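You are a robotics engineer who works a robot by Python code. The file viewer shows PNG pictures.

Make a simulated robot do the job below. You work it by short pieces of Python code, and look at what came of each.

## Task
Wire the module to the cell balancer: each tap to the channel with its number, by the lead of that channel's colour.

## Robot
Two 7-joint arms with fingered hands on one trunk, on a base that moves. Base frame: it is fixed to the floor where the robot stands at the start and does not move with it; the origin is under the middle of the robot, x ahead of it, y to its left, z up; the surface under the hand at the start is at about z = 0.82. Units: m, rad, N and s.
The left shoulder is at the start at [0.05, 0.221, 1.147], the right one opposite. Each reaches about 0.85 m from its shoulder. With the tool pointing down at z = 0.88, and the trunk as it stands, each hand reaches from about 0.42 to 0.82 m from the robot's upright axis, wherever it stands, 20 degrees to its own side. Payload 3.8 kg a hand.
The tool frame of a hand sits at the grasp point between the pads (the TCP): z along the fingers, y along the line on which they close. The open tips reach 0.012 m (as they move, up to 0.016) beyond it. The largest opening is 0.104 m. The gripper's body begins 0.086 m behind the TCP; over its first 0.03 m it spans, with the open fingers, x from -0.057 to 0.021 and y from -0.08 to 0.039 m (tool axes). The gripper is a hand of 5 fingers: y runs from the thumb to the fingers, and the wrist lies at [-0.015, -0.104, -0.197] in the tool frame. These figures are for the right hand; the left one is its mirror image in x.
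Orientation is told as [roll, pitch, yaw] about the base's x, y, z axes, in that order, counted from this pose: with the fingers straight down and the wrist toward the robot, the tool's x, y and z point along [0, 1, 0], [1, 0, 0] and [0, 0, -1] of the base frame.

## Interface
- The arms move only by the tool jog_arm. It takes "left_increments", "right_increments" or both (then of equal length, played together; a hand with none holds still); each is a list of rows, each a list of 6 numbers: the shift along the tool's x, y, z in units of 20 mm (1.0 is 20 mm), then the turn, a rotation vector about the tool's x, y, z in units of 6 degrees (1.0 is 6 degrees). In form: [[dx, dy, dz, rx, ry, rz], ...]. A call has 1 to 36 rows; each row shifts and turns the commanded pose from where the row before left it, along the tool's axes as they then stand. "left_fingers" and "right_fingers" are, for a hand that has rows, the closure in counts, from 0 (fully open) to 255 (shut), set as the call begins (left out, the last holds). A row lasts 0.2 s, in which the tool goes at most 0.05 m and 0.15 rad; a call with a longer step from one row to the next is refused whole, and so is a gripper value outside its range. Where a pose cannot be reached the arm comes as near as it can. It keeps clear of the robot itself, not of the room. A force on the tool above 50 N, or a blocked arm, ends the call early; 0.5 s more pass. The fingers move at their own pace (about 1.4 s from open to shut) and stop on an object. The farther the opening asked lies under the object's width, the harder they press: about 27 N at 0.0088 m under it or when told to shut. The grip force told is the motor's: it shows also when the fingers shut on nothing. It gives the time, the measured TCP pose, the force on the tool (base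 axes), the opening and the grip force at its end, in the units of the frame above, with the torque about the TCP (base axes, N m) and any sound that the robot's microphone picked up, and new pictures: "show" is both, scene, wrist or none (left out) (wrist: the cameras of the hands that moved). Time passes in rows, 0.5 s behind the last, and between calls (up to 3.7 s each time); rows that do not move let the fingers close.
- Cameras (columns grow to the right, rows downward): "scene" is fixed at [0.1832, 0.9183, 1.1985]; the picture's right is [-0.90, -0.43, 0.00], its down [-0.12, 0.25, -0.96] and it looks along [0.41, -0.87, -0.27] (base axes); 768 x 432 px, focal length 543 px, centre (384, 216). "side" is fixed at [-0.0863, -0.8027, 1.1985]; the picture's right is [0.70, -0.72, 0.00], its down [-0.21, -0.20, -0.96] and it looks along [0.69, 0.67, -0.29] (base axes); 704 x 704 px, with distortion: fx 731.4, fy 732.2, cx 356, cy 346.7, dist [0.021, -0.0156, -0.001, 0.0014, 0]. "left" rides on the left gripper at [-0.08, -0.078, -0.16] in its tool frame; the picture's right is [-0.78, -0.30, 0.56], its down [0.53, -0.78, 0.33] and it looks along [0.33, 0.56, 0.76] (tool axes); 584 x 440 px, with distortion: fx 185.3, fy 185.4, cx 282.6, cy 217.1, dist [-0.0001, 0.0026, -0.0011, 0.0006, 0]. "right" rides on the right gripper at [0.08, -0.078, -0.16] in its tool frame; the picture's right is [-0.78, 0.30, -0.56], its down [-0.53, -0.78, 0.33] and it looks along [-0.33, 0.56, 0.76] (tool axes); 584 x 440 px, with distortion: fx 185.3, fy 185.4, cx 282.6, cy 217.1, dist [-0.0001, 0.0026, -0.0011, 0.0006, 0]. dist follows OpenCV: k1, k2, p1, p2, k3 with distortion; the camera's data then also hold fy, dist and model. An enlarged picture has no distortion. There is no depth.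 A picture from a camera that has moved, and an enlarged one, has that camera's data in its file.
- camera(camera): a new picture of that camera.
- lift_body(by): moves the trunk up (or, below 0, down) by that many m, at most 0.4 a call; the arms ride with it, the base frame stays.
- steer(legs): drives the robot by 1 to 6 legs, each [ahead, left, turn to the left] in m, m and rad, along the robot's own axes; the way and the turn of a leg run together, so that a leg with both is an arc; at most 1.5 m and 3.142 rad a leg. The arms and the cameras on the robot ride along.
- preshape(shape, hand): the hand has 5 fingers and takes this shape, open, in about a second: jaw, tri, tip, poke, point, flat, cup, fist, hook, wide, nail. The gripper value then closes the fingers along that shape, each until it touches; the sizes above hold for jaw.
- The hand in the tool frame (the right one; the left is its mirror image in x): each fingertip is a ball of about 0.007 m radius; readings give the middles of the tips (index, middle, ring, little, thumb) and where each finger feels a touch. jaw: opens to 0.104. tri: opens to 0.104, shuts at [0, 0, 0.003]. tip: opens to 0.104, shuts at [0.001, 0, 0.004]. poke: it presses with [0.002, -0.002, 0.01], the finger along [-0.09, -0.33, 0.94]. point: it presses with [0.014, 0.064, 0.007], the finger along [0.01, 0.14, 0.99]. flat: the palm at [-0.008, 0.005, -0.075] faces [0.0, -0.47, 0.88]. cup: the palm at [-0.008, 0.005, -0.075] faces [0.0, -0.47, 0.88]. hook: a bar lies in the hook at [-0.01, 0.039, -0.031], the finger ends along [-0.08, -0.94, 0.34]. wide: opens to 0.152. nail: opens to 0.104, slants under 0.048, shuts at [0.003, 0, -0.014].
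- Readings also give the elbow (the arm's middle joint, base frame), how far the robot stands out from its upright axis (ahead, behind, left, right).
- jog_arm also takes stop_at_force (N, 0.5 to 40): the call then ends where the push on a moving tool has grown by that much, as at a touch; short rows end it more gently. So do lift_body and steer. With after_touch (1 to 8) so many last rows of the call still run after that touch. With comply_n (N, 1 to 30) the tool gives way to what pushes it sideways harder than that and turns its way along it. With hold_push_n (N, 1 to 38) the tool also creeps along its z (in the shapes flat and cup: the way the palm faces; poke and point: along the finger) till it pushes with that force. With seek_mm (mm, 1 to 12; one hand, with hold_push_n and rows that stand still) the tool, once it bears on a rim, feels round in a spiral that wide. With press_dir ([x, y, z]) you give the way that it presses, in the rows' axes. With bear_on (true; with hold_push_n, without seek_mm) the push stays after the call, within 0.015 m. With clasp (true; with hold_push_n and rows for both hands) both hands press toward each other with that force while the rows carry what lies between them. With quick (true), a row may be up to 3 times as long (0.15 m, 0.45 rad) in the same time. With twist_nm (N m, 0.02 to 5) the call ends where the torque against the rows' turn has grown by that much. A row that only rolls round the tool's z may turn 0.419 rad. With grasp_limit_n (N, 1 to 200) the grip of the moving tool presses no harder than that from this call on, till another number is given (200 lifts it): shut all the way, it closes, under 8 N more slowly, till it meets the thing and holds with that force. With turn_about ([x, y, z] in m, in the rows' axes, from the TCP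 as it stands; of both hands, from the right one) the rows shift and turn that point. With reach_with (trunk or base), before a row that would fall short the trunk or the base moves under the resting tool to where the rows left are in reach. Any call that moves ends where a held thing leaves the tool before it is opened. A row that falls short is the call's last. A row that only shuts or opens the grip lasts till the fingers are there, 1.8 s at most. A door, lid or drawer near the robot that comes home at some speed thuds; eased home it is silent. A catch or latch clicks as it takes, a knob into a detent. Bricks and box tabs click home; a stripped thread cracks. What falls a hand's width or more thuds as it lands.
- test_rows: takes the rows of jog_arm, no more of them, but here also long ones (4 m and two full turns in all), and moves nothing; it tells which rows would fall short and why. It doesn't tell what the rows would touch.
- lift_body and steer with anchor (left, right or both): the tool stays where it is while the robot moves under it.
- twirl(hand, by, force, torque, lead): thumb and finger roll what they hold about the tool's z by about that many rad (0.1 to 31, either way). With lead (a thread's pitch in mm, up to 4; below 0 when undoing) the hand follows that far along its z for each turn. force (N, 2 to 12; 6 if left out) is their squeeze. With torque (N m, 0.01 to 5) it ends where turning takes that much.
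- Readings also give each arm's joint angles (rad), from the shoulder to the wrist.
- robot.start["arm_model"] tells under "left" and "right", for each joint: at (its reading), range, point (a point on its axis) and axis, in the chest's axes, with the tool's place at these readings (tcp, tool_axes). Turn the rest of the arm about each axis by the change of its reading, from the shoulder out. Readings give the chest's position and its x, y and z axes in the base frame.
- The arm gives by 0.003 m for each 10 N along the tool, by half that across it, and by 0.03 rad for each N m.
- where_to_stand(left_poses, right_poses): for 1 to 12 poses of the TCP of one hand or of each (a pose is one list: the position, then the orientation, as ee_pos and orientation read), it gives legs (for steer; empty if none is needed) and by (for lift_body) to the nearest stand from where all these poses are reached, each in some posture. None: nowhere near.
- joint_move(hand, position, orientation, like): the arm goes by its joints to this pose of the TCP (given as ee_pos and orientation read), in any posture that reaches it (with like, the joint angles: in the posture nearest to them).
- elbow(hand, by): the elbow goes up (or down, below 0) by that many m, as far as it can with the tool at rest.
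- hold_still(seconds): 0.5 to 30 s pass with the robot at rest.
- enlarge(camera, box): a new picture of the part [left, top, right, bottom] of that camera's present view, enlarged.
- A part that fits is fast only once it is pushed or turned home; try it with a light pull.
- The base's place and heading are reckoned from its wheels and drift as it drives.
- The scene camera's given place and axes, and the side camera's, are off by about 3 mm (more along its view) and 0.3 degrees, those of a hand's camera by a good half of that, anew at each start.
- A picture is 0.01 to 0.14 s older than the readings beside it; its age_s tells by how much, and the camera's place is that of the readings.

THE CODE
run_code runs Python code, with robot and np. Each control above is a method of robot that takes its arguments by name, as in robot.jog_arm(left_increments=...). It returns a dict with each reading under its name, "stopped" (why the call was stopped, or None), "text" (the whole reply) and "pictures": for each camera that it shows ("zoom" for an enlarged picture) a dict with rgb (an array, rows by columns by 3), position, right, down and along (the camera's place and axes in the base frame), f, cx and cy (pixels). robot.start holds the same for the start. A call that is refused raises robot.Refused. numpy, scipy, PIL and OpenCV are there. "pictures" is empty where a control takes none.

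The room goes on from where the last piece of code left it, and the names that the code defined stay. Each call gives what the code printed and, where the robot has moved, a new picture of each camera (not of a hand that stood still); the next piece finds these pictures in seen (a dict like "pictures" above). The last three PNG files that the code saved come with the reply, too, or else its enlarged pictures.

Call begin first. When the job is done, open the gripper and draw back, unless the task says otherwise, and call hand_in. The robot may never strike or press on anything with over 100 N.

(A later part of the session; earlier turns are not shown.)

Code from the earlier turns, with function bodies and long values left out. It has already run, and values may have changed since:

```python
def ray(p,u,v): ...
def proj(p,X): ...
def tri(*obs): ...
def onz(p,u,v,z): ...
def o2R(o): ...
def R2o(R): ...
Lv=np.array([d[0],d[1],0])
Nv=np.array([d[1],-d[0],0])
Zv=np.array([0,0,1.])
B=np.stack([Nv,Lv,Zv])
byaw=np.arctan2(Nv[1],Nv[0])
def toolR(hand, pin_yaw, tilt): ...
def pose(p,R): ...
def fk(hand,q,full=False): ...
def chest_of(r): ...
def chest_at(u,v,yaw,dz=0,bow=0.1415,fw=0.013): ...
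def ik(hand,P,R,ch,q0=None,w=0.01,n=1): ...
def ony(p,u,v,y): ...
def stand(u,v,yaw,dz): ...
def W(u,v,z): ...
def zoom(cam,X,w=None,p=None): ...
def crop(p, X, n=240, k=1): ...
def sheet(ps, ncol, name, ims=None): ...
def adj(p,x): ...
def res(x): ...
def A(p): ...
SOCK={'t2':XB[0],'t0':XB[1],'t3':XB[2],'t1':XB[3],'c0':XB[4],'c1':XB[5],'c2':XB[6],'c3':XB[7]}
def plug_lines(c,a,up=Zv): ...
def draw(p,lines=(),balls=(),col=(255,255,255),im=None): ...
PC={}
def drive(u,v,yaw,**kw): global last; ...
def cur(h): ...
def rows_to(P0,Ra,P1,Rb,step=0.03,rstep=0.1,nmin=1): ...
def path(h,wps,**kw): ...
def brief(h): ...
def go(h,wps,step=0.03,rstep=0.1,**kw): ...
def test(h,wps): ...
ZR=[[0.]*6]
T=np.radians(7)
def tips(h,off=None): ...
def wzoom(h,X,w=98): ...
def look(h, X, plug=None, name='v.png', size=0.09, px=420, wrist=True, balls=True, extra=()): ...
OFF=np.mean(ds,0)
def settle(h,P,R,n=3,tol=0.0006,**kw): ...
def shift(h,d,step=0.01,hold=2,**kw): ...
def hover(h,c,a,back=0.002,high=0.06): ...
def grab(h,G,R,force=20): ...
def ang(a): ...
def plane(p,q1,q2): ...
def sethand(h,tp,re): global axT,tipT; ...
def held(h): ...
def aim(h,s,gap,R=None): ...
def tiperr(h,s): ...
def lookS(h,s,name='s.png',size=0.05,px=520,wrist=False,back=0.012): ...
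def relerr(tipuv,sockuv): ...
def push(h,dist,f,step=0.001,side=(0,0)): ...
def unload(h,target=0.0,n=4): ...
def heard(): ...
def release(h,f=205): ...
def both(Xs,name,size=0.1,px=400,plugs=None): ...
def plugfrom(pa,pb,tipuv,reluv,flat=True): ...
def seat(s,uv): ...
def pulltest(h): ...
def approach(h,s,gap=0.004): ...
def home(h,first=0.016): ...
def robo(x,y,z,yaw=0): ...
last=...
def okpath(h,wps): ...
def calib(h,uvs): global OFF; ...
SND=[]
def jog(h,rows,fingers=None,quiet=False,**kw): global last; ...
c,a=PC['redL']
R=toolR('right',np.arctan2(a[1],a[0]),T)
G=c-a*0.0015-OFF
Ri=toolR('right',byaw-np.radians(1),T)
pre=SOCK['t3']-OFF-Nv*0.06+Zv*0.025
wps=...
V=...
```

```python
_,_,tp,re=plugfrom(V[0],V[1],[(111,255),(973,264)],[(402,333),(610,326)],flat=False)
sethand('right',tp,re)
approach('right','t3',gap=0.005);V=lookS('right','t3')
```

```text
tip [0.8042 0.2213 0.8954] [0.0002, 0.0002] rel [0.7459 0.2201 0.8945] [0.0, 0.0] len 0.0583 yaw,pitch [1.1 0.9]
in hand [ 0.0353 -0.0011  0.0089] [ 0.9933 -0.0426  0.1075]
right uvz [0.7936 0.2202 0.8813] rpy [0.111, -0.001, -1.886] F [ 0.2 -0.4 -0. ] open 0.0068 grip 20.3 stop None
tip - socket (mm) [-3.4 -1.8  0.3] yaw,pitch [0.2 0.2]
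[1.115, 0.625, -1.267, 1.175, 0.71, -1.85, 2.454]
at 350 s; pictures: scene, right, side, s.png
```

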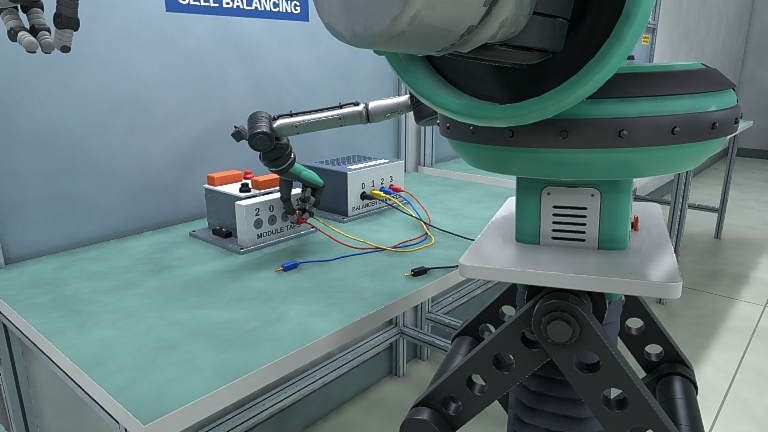

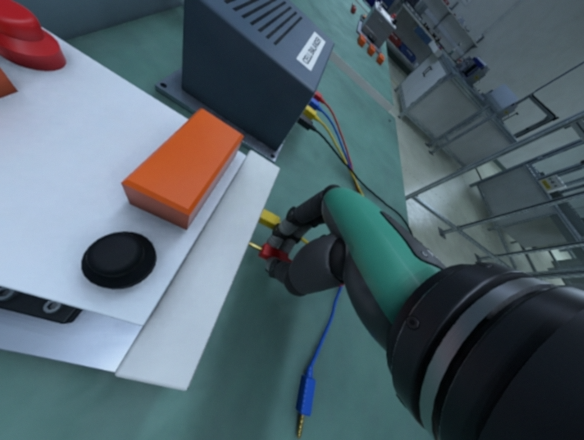

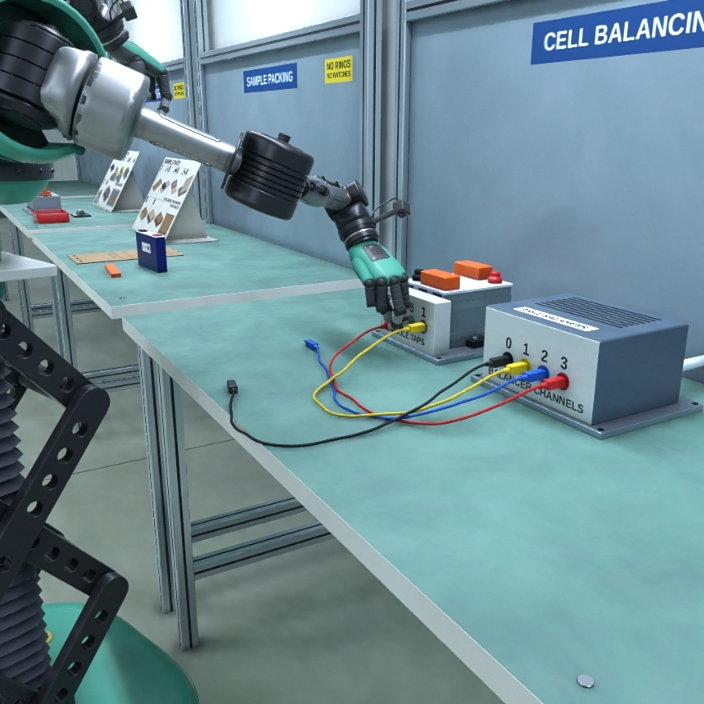

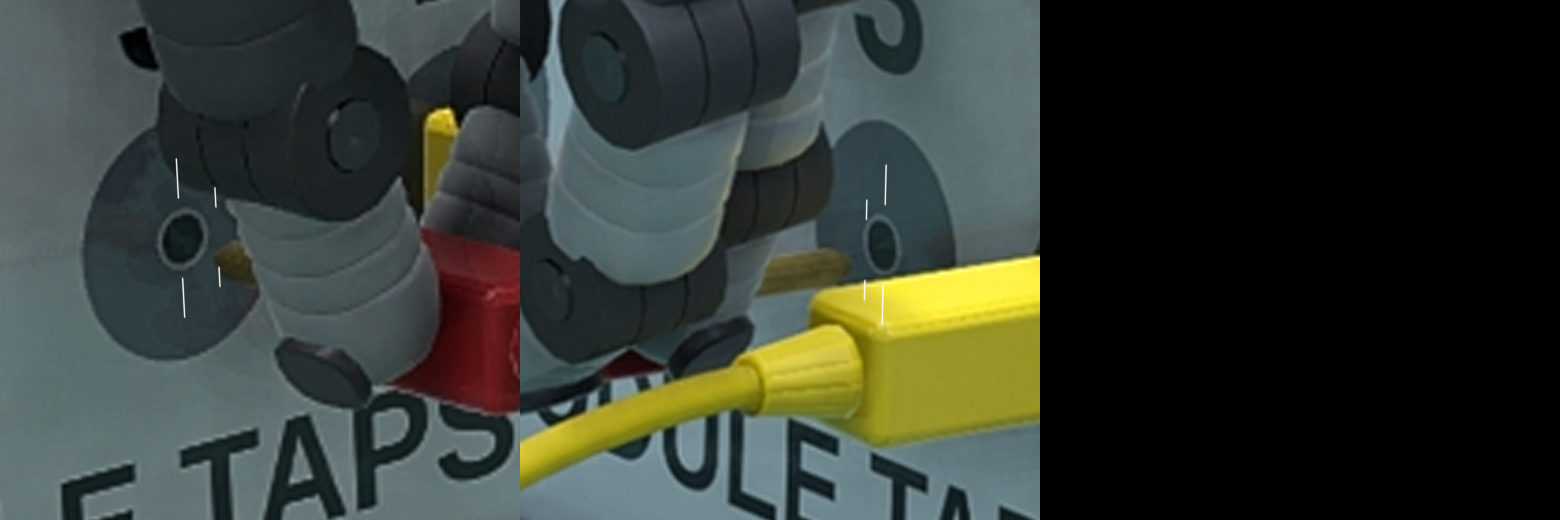

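```python
e=relerr([(215,258),(850,266)],[(182,238),(882,245)])
shift('right',-Lv*e[1]*0.8-Zv*e[2]*0.9+Nv*(-e[0]-0.0025),step=0.002,hold=3)
V=lookS('right','t3')
```

```text
seen tip - socket (mm) [-4.1 -0.6 -1.4] [0.0, 0.0] [0.0, 0.0]
right uvz [0.7954 0.2205 0.8826] rpy [0.111, -0.001, -1.886] F [0.4 0.4 0.1] open 0.0068 grip 19.7 stop None
at 351 s; pictures: scene, side, s.png
```

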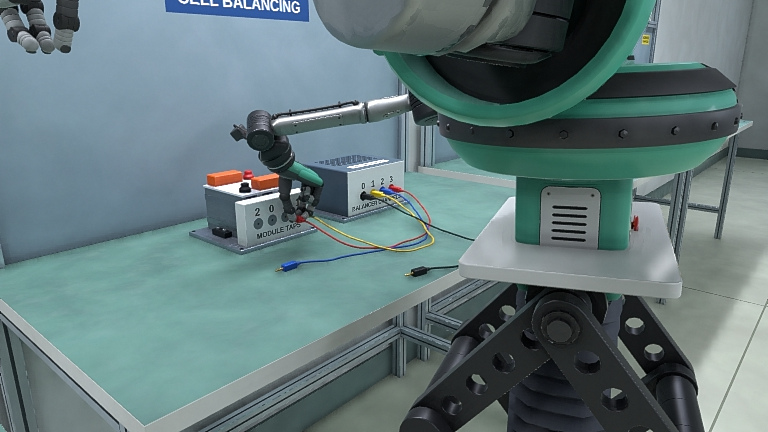

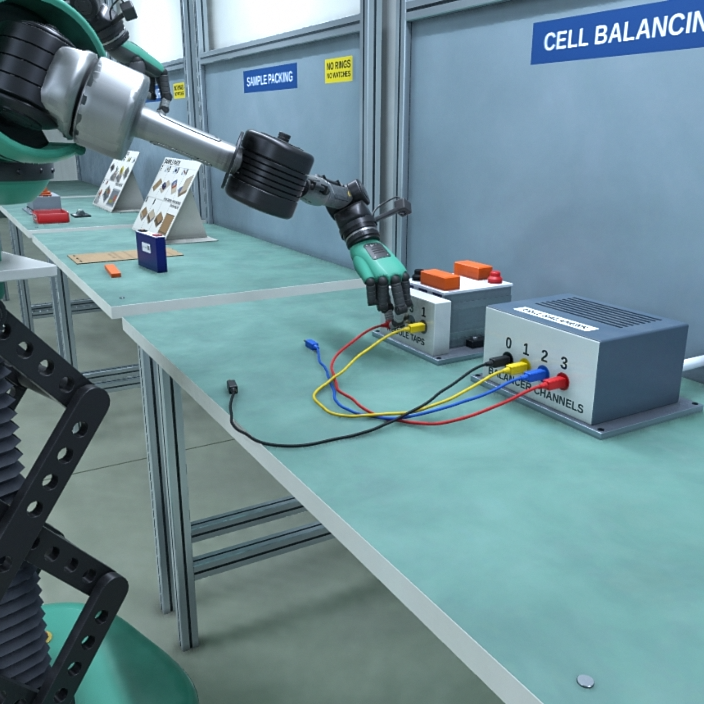

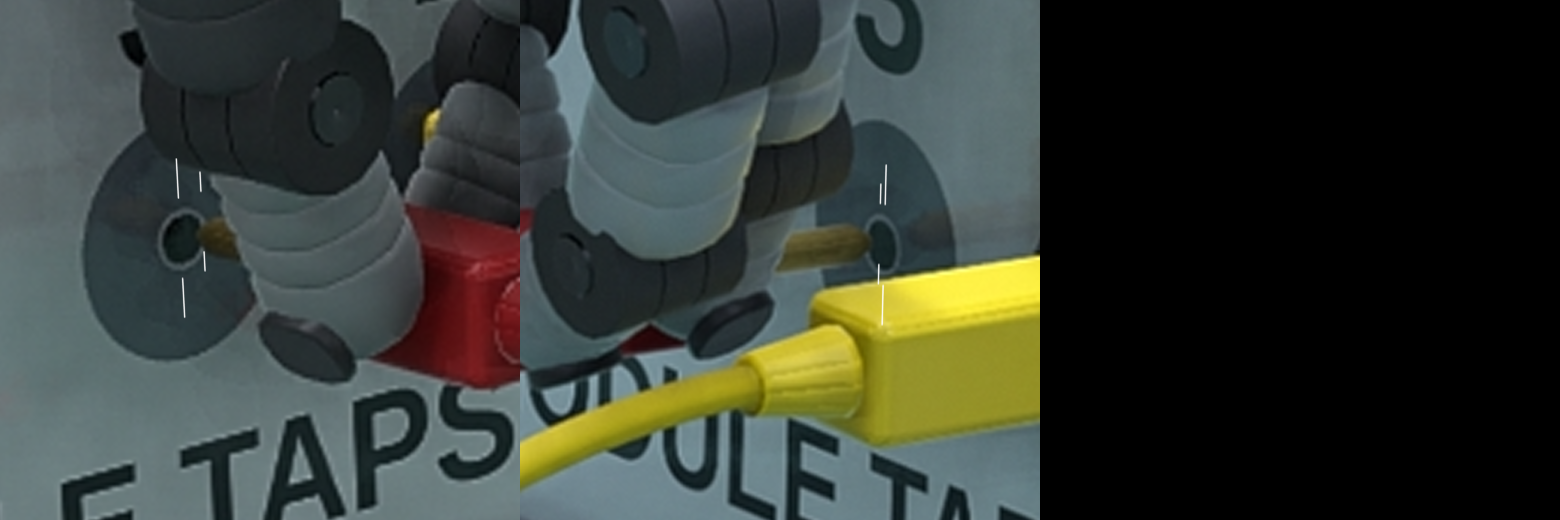

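```python
def home(h,first=0.016):
    n0=len(SND);push(h,first,11)
    for i in range(4):
        jog(h,ZR*2,quiet=True);F=-np.array(last[h+'_mean force'])@Nv
        if len(SND)>n0 or F>16:break
        push(h,0.003,float(max(2,18-F)))
    jog(h,ZR*3);ok=len(SND)>n0;print('snap' if ok else 'NO SNAP',last.get(h+'_touch'))
    return ok
e=relerr([(199,234),(870,241)],[(182,238),(882,245)])
Pst,_=cur('right')
push('right',-e[0]+0.005,4,side=(-e[1]*0.7,-e[2]*0.7))
Va=lookS('right','t3',name='a.png')
if not last['stopped'] and abs(np.array(last['right_wrist_force'])@Nv)<2:
    ok=home('right')
    V=lookS('right','t3',size=0.07,back=0.02)
```

```text
seen tip - socket (mm) [-1.8 -0.6  0.7] [0.0001, 0.0001] [0.0, 0.0]
right uvz [0.8011 0.2209 0.8822] rpy [0.111, -0.001, -1.886] F [-0.3  0.4 -1.2] open 0.0069 grip 20.0 stop None
moved (mm) [ 5.7  0.4 -0.4] []
right uvz [0.8099 0.2201 0.8824] rpy [0.104, -0.006, -1.89] F [-4.2  1.   0. ] open 0.0069 grip 20.2 stop stopped in row 15 (right hand): the force on the tool changed by as much as was asked; the commanded pose now lies on the row's line, as far along as the tool got
moved (mm) [14.4 -0.4 -0.2] []
right uvz [0.8114 0.2202 0.8832] rpy [0.105, -0.002, -1.89] F [-9.6  0.4  0.3] open 0.0069 grip 19.9 stop None
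moved (mm) [16.  -0.4  0.6] []
right uvz [0.8129 0.2217 0.882 ] rpy [0.103, -0.002, -1.888] F [-12.5   1.    0.5] open 0.007 grip 20.1 stop None
moved (mm) [17.5  1.2 -0.6] []
SOUND (360.8, ['heard: snap'])
right uvz [0.8171 0.2208 0.8812] rpy [0.103, -0.002, -1.888] F [-10.6   1.1  -0.8] open 0.007 grip 19.5 stop None
moved (mm) [21.7  0.3 -1.4] ['heard: snap']
right uvz [0.8171 0.2208 0.8812] rpy [0.105, -0.002, -1.888] F [-11.    0.5  -0.4] open 0.007 grip 20.3 stop None
snap [[0.008, 0.0052, 0.0042], [-0.0083, 0.007, 0.0033], None, None, [-0.0004, -0.0079, 0.0031]]
at 362 s; pictures: scene, right, side, a.png, s.png
```

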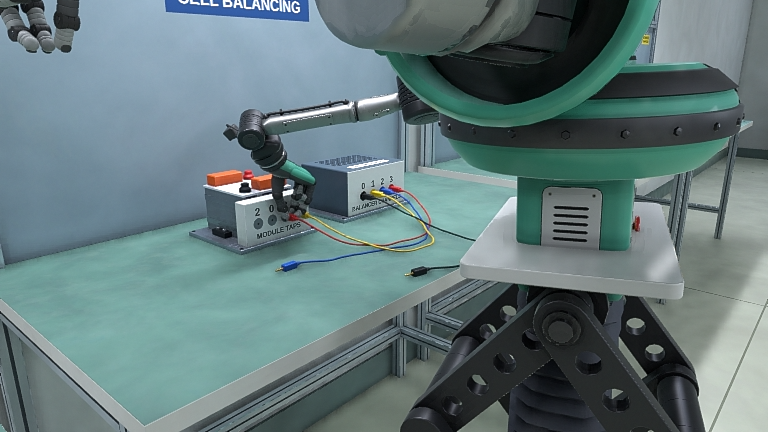

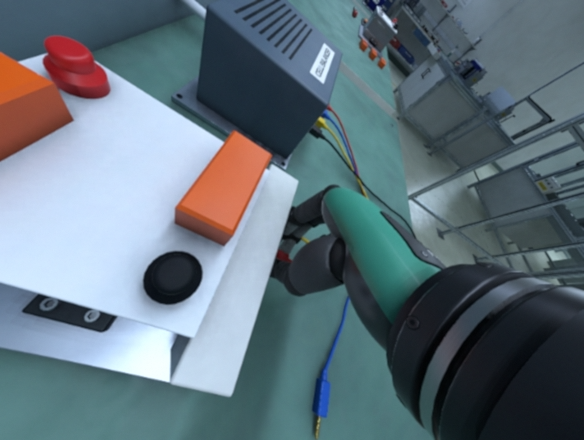

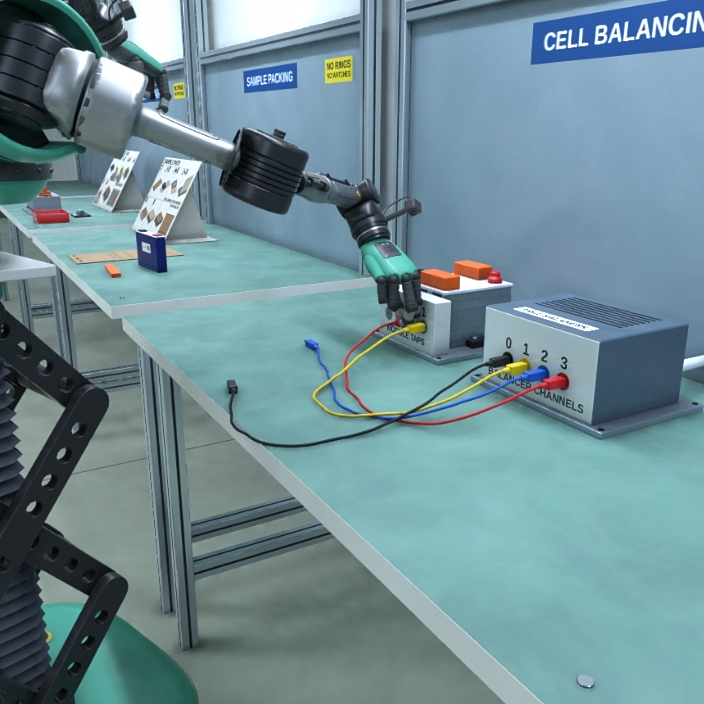

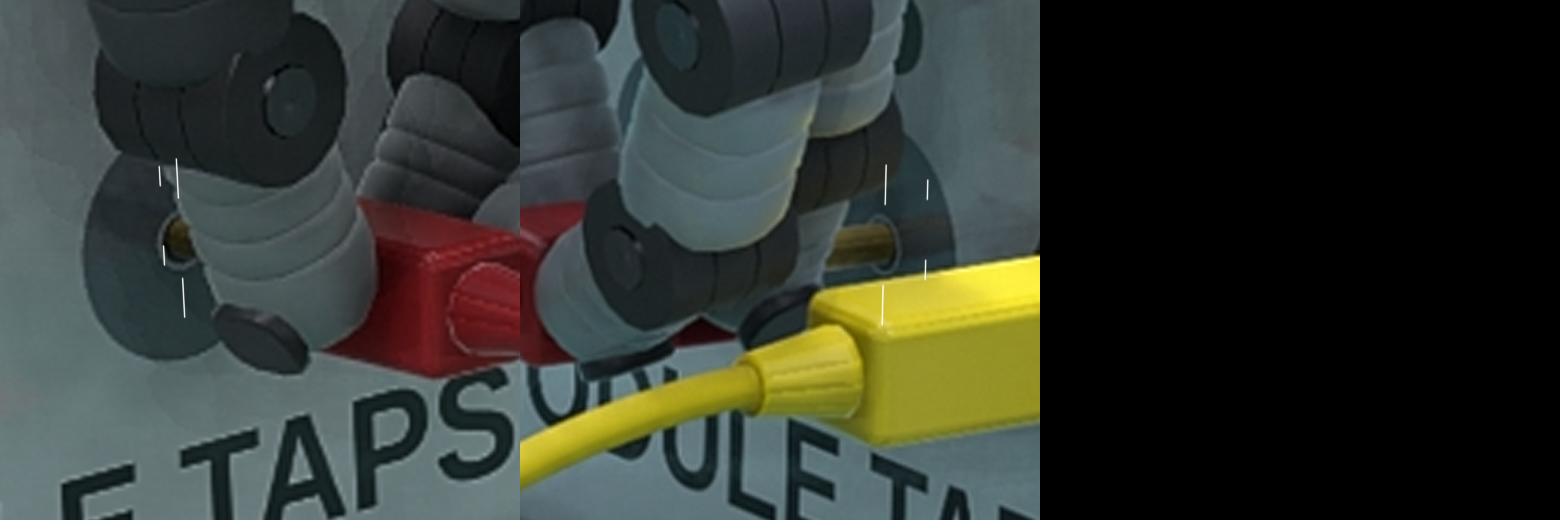

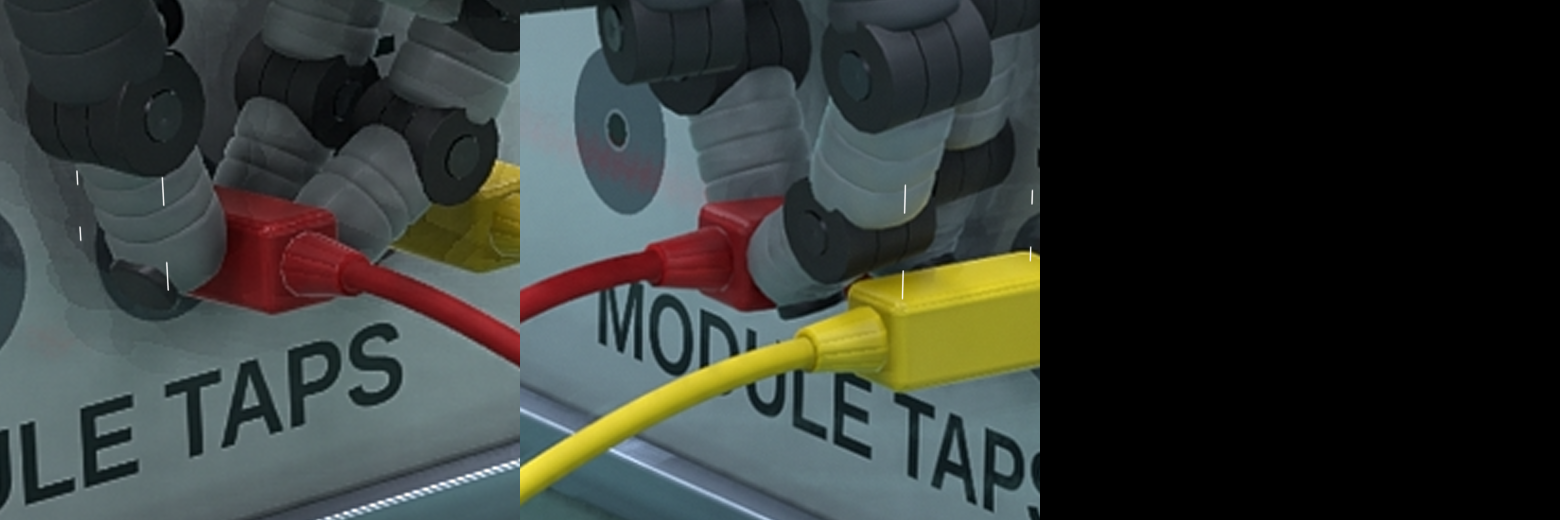

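```python
seat('t3',[(354,273),(657,264)])
pulltest('right');release('right',f=210)
V=both([(SOCK['t1']+SOCK['t3'])/2-Nv*0.02,PC['blkL'][0],PC['blueL'][0]],'v.png',size=0.09,px=460,plugs=[None,PC['blkL'],PC['blueL']])
c,a=PC['blkL']
for st in [(0.06,0.376,0.32,0.1),(0.08,0.3,0.32,0.1),(0.04,0.376,0.32,0.1)]:
    print(st,*ik('right',c+Zv*0.05,toolR('right',np.arctan2(a[1],a[0]),T),stand(*st),q0=last['right_joint angles']))
```

```text
cord end - socket (mm) [-39.6   0.2   2. ] [0.0, 0.0]
right uvz [0.8141 0.2208 0.8816] rpy [0.112, -0.002, -1.887] F [3.5 3.5 0.2] open 0.0068 grip 20.3 stop None
pull []
[]
right uvz [0.8164 0.2218 0.8822] rpy [0.11, -0.002, -1.889] F [-2.4  1.5  2.2] open 0.0062 grip 19.9 stop None
right uvz [0.8153 0.2222 0.8826] rpy [0.11, -0.002, -1.891] F [-0.8  2.8  2.9] open 0.0182 grip 0.0 stop None
[]
right uvz [0.8005 0.2204 0.9255] rpy [0.11, -0.001, -1.889] F [ 0.6  0.3 -0.5] open 0.0175 grip 0.2 stop None
[]
right uvz [0.7596 0.2192 0.9646] rpy [0.112, -0.003, -1.889] F [-0.3  0.1 -0.1] open 0.0175 grip 0.1 stop None
(0.06, 0.376, 0.32, 0.1) [ 0.2072  1.5538 -0.8586  2.3878  0.2761 -1.0983  1.8968] 0.0 0.13 [ 0.2698 -0.0945  1.2268]
(0.08, 0.3, 0.32, 0.1) [ 0.2501  1.2093 -0.8678  2.4049  0.1885 -1.417   1.7793] 0.0 0.11 [ 0.3007 -0.1391  1.1328]
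(0.04, 0.376, 0.32, 0.1) [ 0.1769  1.5124 -0.7774  2.3297  0.3241 -1.0876  1.8264] 0.0 0.18 [ 0.2516 -0.0926  1.2161]
at 376 s; pictures: scene, right, side, v.png
```

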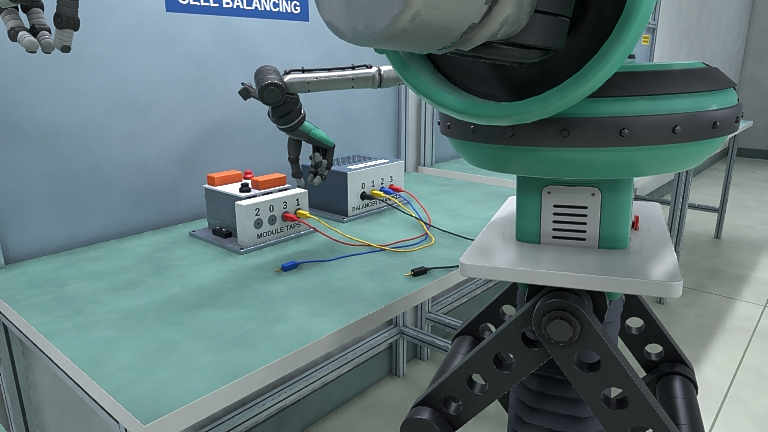

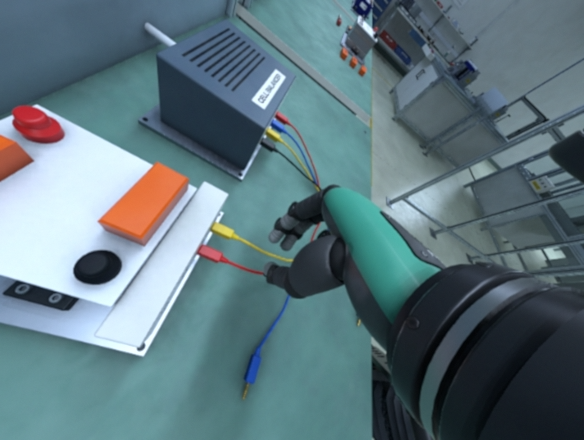

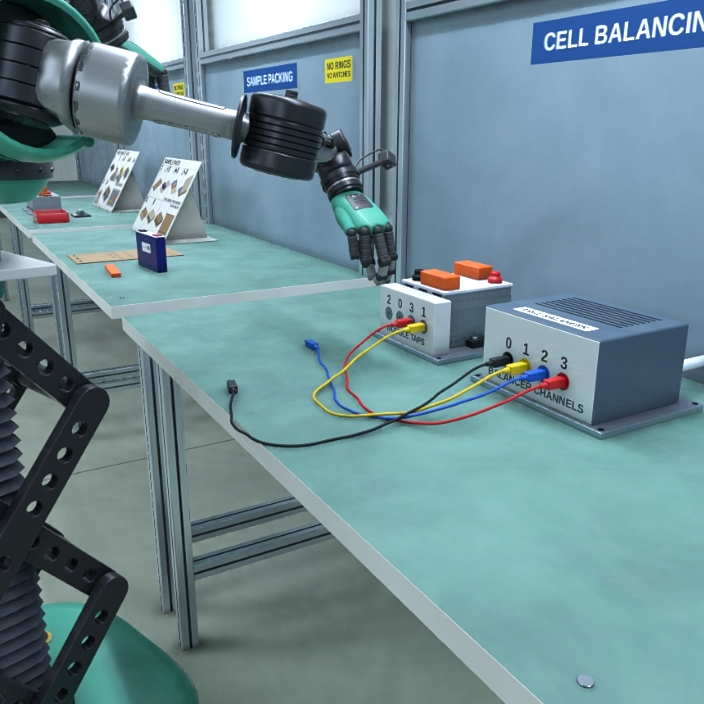

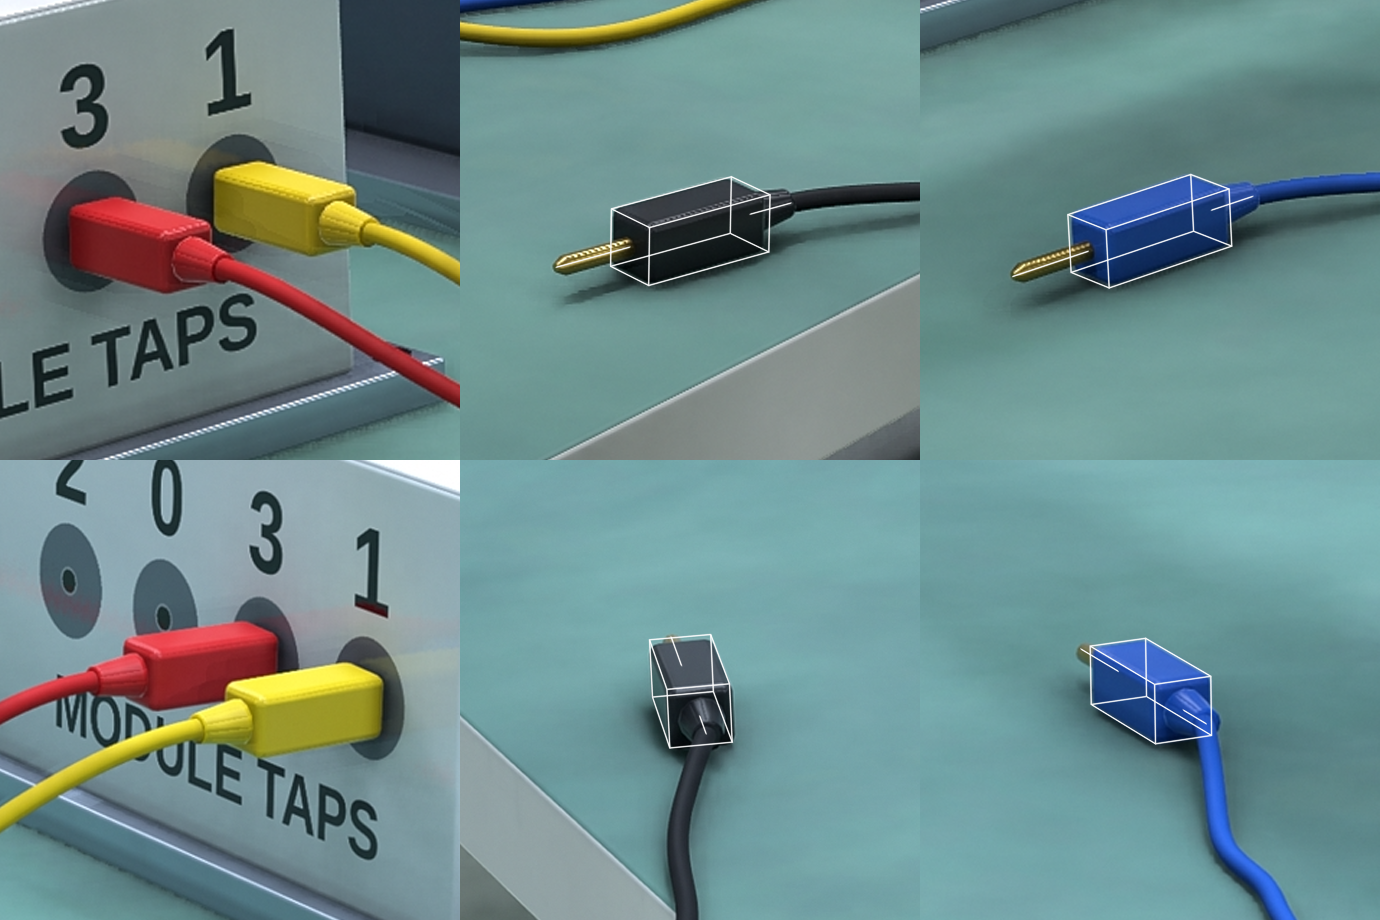

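```python
go('right',[(W(0.70,0.24,0.99),toolR('right',byaw+np.radians(60),T))],step=0.02,rstep=0.1,fingers=203)
x,y,h=last['robot x, y, heading'];u0,v0,_=B@[x,y,0]
drive(u0-0.13,v0,h-byaw)
c,a=PC['blkL'];R=toolR('right',np.arctan2(a[1],a[0]),T);G=c-a*0.0015-OFF
wps=[(G+Nv*0.04+Zv*0.08,R),(G+Zv*0.04,R)]
if okpath('right',wps+[(G+Zv*0.006,R)]):
    go('right',wps,step=0.015,rstep=0.08);jog('right',ZR*3)
    print(last['right_joint angles'])
    V=look('right',c+Zv*0.022,(c,a),size=0.10,px=500)
```

```text
right uvz [0.7004 0.2399 0.9897] rpy [0.121, 0.001, -0.794] F [ 0.1  0.5 -0.3] open 0.0196 grip 0.0 stop None
stand [0.0374 0.3742 0.    ] 0.318 None
every row is in reach
right uvz [0.4946 0.1893 0.8662] rpy [0.121, -0.002, -0.524] F [ 0.9 -0.5  0.1] open 0.0196 grip 0.1 stop None
right uvz [0.4946 0.1891 0.8662] rpy [0.121, -0.003, -0.526] F [ 0.  -0.1  0.1] open 0.0196 grip 0.1 stop None
[1.016, 1.482, -1.634, 2.274, 0.321, -1.07, 1.876]
at 383 s; pictures: scene, right, left, side, v.png
```

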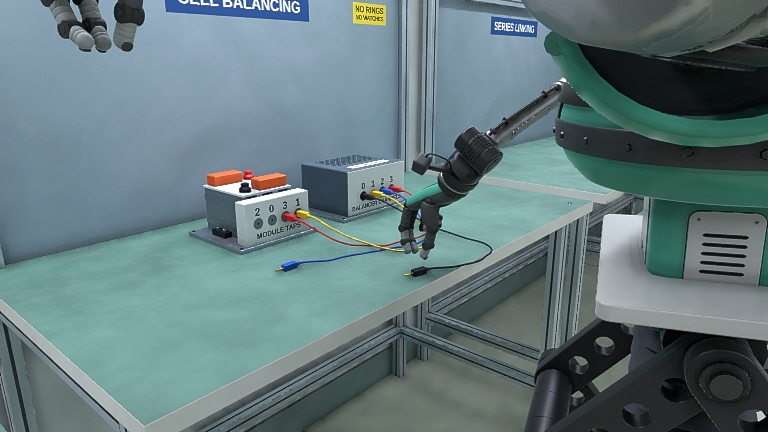

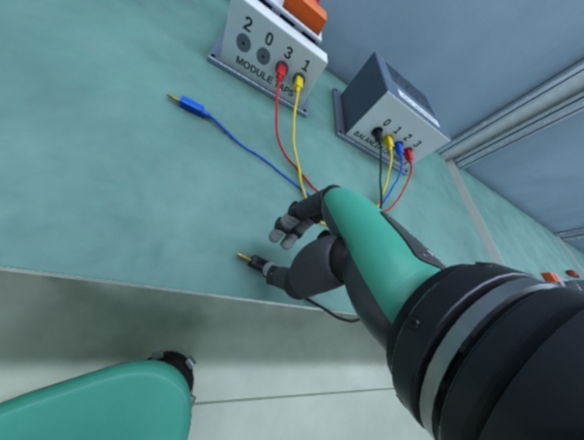

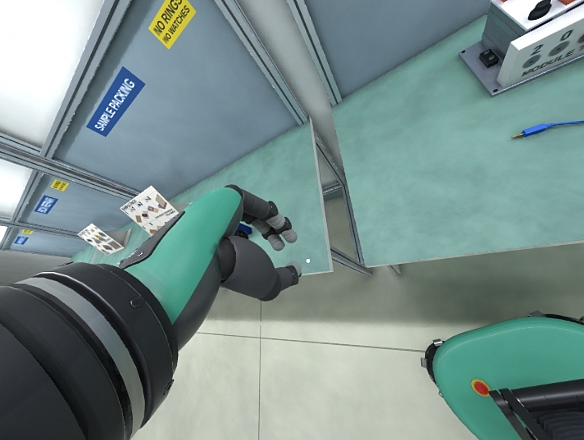

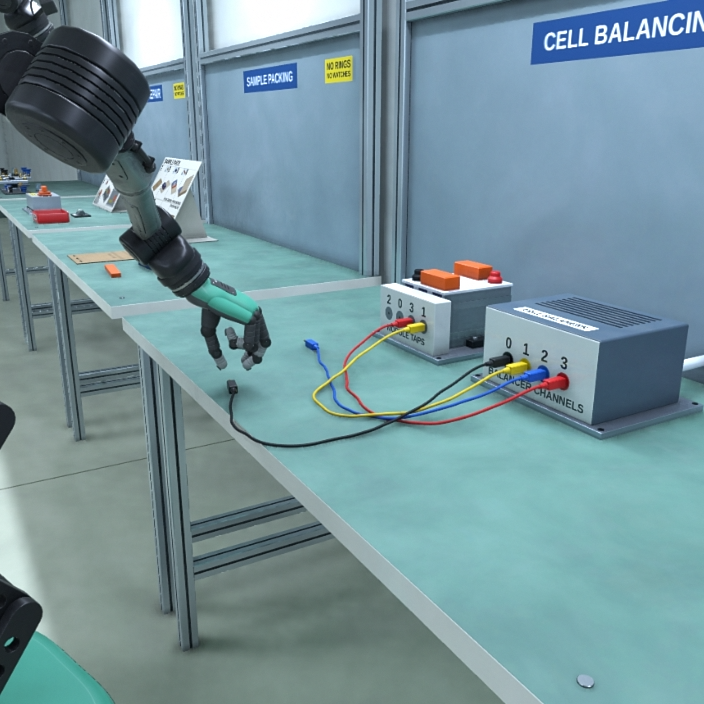

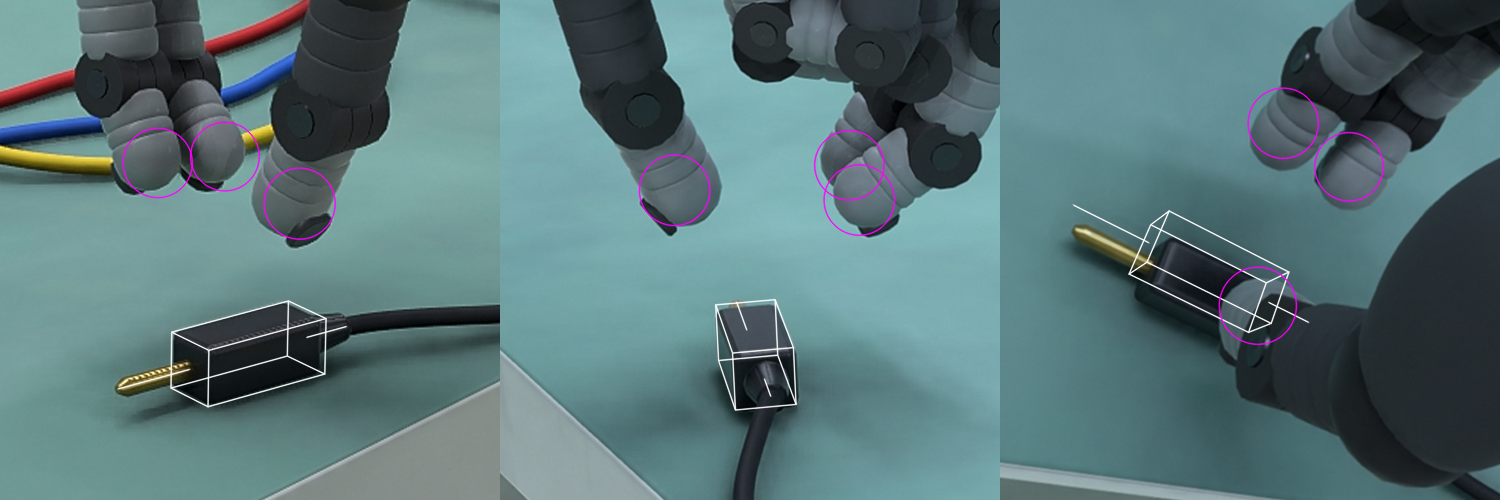

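```python
calib('right',[((147,158),(855,158)),((213,149),(867,195)),((288,201),(685,189))])
G=c-a*0.0015-OFF
jog('right',path('right',[(G+Zv*0.03,R),(G+Zv*0.016,R)],step=0.005)+ZR*3)
print('err',B@(cur('right')[0]-G))
V=look('right',c+Zv*0.012,(c,a),name='a.png')
```

```text
[-0.0011 -0.002   0.0014] [0.0, 0.0]
[-0.0007 -0.0025  0.0014] [0.0004, 0.0004]
[-0.0005 -0.0028  0.0004] [0.0001, 0.0001]
right uvz [0.4884 0.1885 0.8426] rpy [0.127, 0.006, -0.514] F [-0.2 -0.   0.2] open 0.0196 grip 0.1 stop None
err [-0.0007 -0.0003  0.0156]
at 385 s; pictures: scene, right, side, a.png
```

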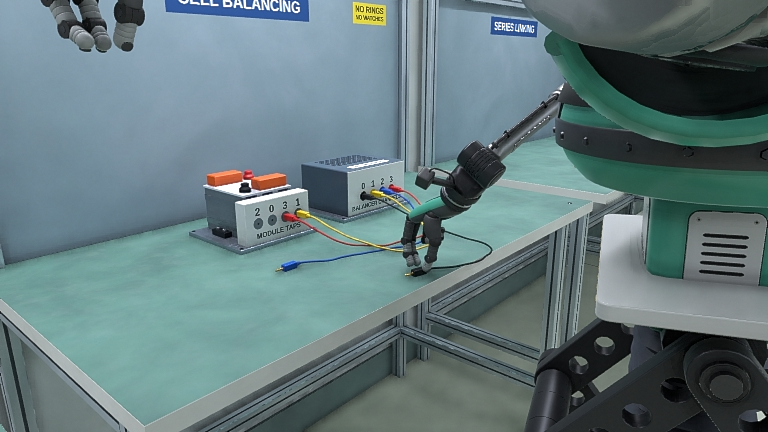

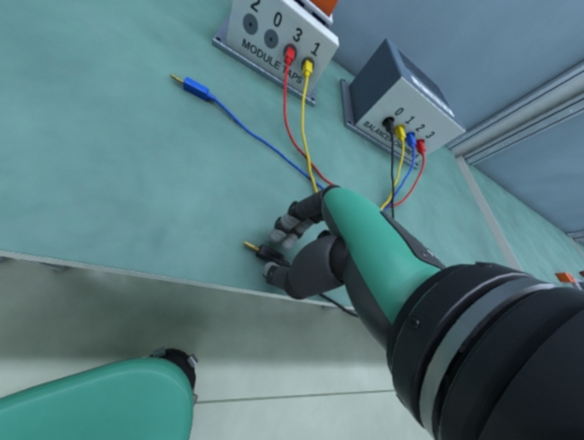

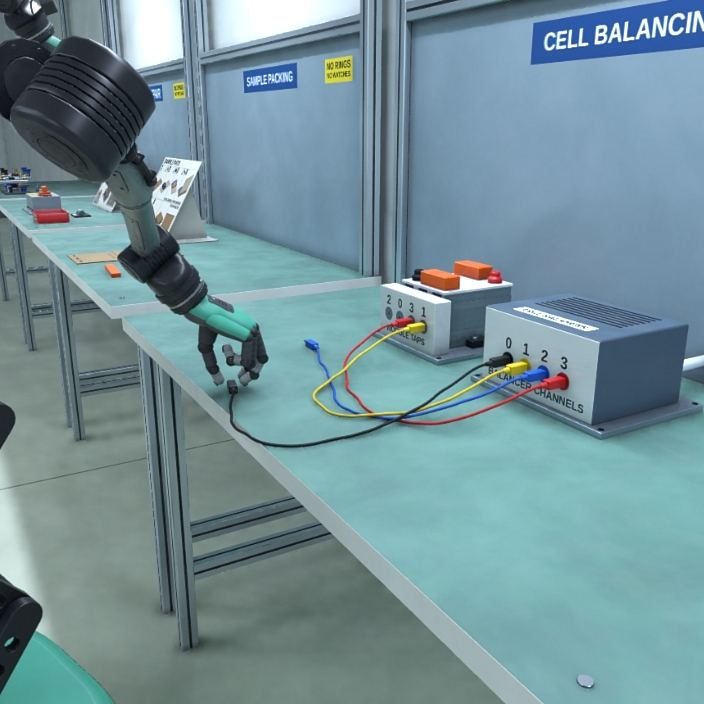

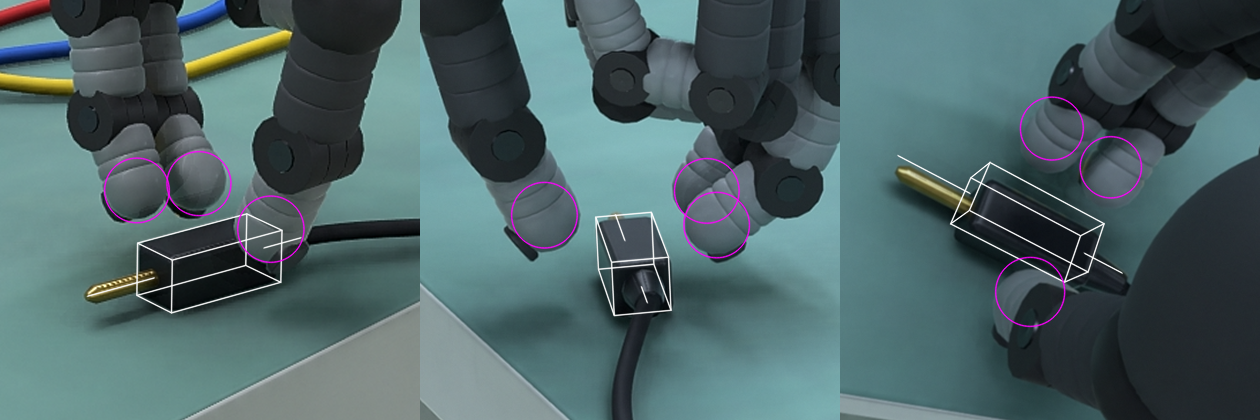

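```python
grab('right',cur('right')[0],R)
wps=[(W(0.53,0.25,0.91),toolR('right',byaw+np.radians(60),T))]
if okpath('right',wps):
    go('right',wps,step=0.01,rstep=0.06)
    x,y,h=last['robot x, y, heading']
    drive(0.168,v0,h-byaw);brief('right')
```

```text
right uvz [0.4882 0.1889 0.8329] rpy [0.124, 0.004, -0.512] F [ 0.3 -0.1  2.4] open 0.0193 grip 0.0 stop stopped in row 12 (right hand): the force on the tool changed by as much as was asked; the commanded pose now lies on the row's line, as far along as the tool got
[None, [-0.0123, 0.0151, 0.0117], None, None, None] err [-0.0002  0.0005 -0.0097]
right uvz [0.4888 0.1904 0.8331] rpy [0.126, 0.005, -0.517] F [ 0.2 -0.   0.9] open 0.0064 grip 19.9 stop None
right uvz [0.4884 0.1887 0.8646] rpy [0.126, 0.005, -0.517] F [-0.5 -0.1 -0.6] open 0.0065 grip 20.4 stop None
[[0.0096, 0.0108, 0.0045], [-0.0082, 0.0111, 0.004], [-0.0246, -0.0036, -0.0652], [-0.0369, -0.0043, -0.0711], [-0.0003, -0.0108, 0.0028]] [[0.0082, 0.0062, 0.0044], [-0.0077, 0.0063, 0.0037], None, None, [-0.0001, -0.0055, 0.0029]]
every row is in reach
right uvz [0.5286 0.2512 0.908 ] rpy [0.122, -0.006, -0.794] F [ 0.1 -0.7  0.4] open 0.0066 grip 20.1 stop None
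stand [0.1662 0.3781 0.    ] 0.317 None
right uvz [0.6592 0.2522 0.9096] rpy [0.119, 0.002, -0.796] F [-0.1 -0.1  0.4] open 0.0067 grip 20.3 stop None
at 398 s; pictures: scene, right, left, side
```

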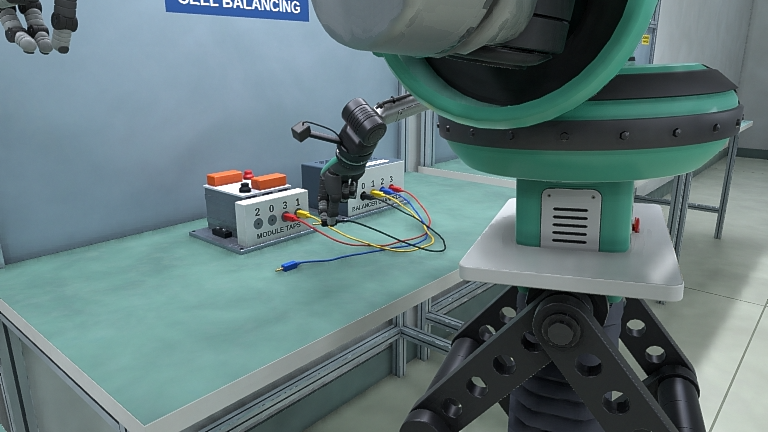

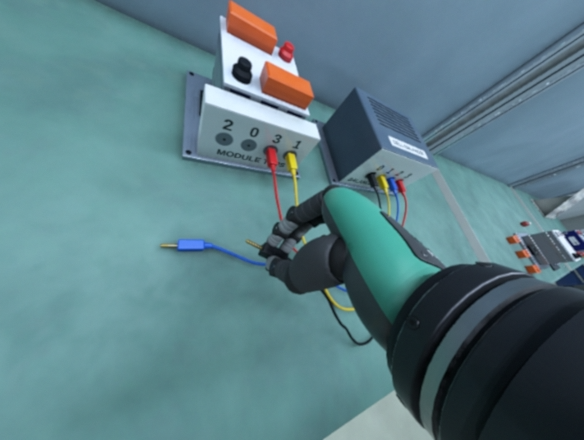

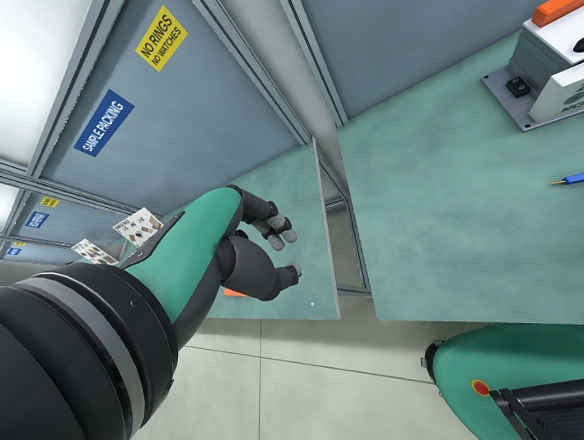

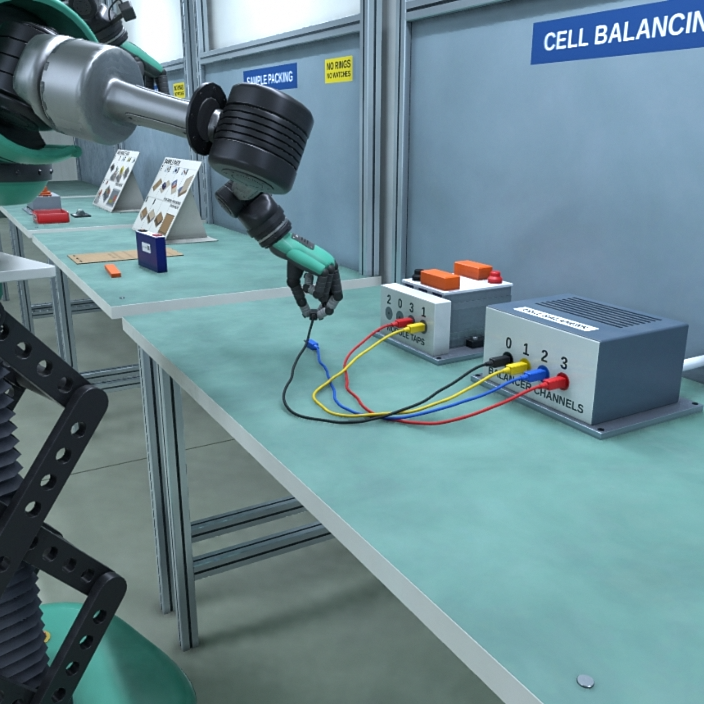

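```python
Ri=toolR('right',byaw-np.radians(1),T)
pre=SOCK['t0']-OFF-Nv*0.062+Zv*0.025
wps=[(pre+Zv*0.01-Nv*0.03+Lv*0.005,toolR('right',byaw+np.radians(12),T)),(pre,Ri)]
if okpath('right',wps+[(pre+Nv*0.05-Zv*0.02,Ri)]):
    go('right',wps,step=0.008,rstep=0.06);jog('right',ZR*3)
    print(last['right_joint angles'],last.get('right_touch'))
    V=look('right',cur('right')[0]+OFF+Nv*0.005,None,name='b.png',balls=False,size=0.07,px=520)
```

```text
every row is in reach
right uvz [0.7681 0.2557 0.9012] rpy [0.12, -0.002, -1.864] F [-0.2  0.6 -0.2] open 0.0067 grip 20.0 stop None
right uvz [0.7679 0.2556 0.9012] rpy [0.121, -0.002, -1.86] F [ 0.2  0.2 -0.4] open 0.0067 grip 20.5 stop None
[1.131, 0.614, -1.276, 1.302, 0.73, -1.943, 2.529] [[0.0076, 0.006, 0.0034], [-0.0093, 0.0068, 0.002], None, None, [0.0005, -0.0068, 0.0027]]
at 403 s; pictures: scene, right, side, b.png
```

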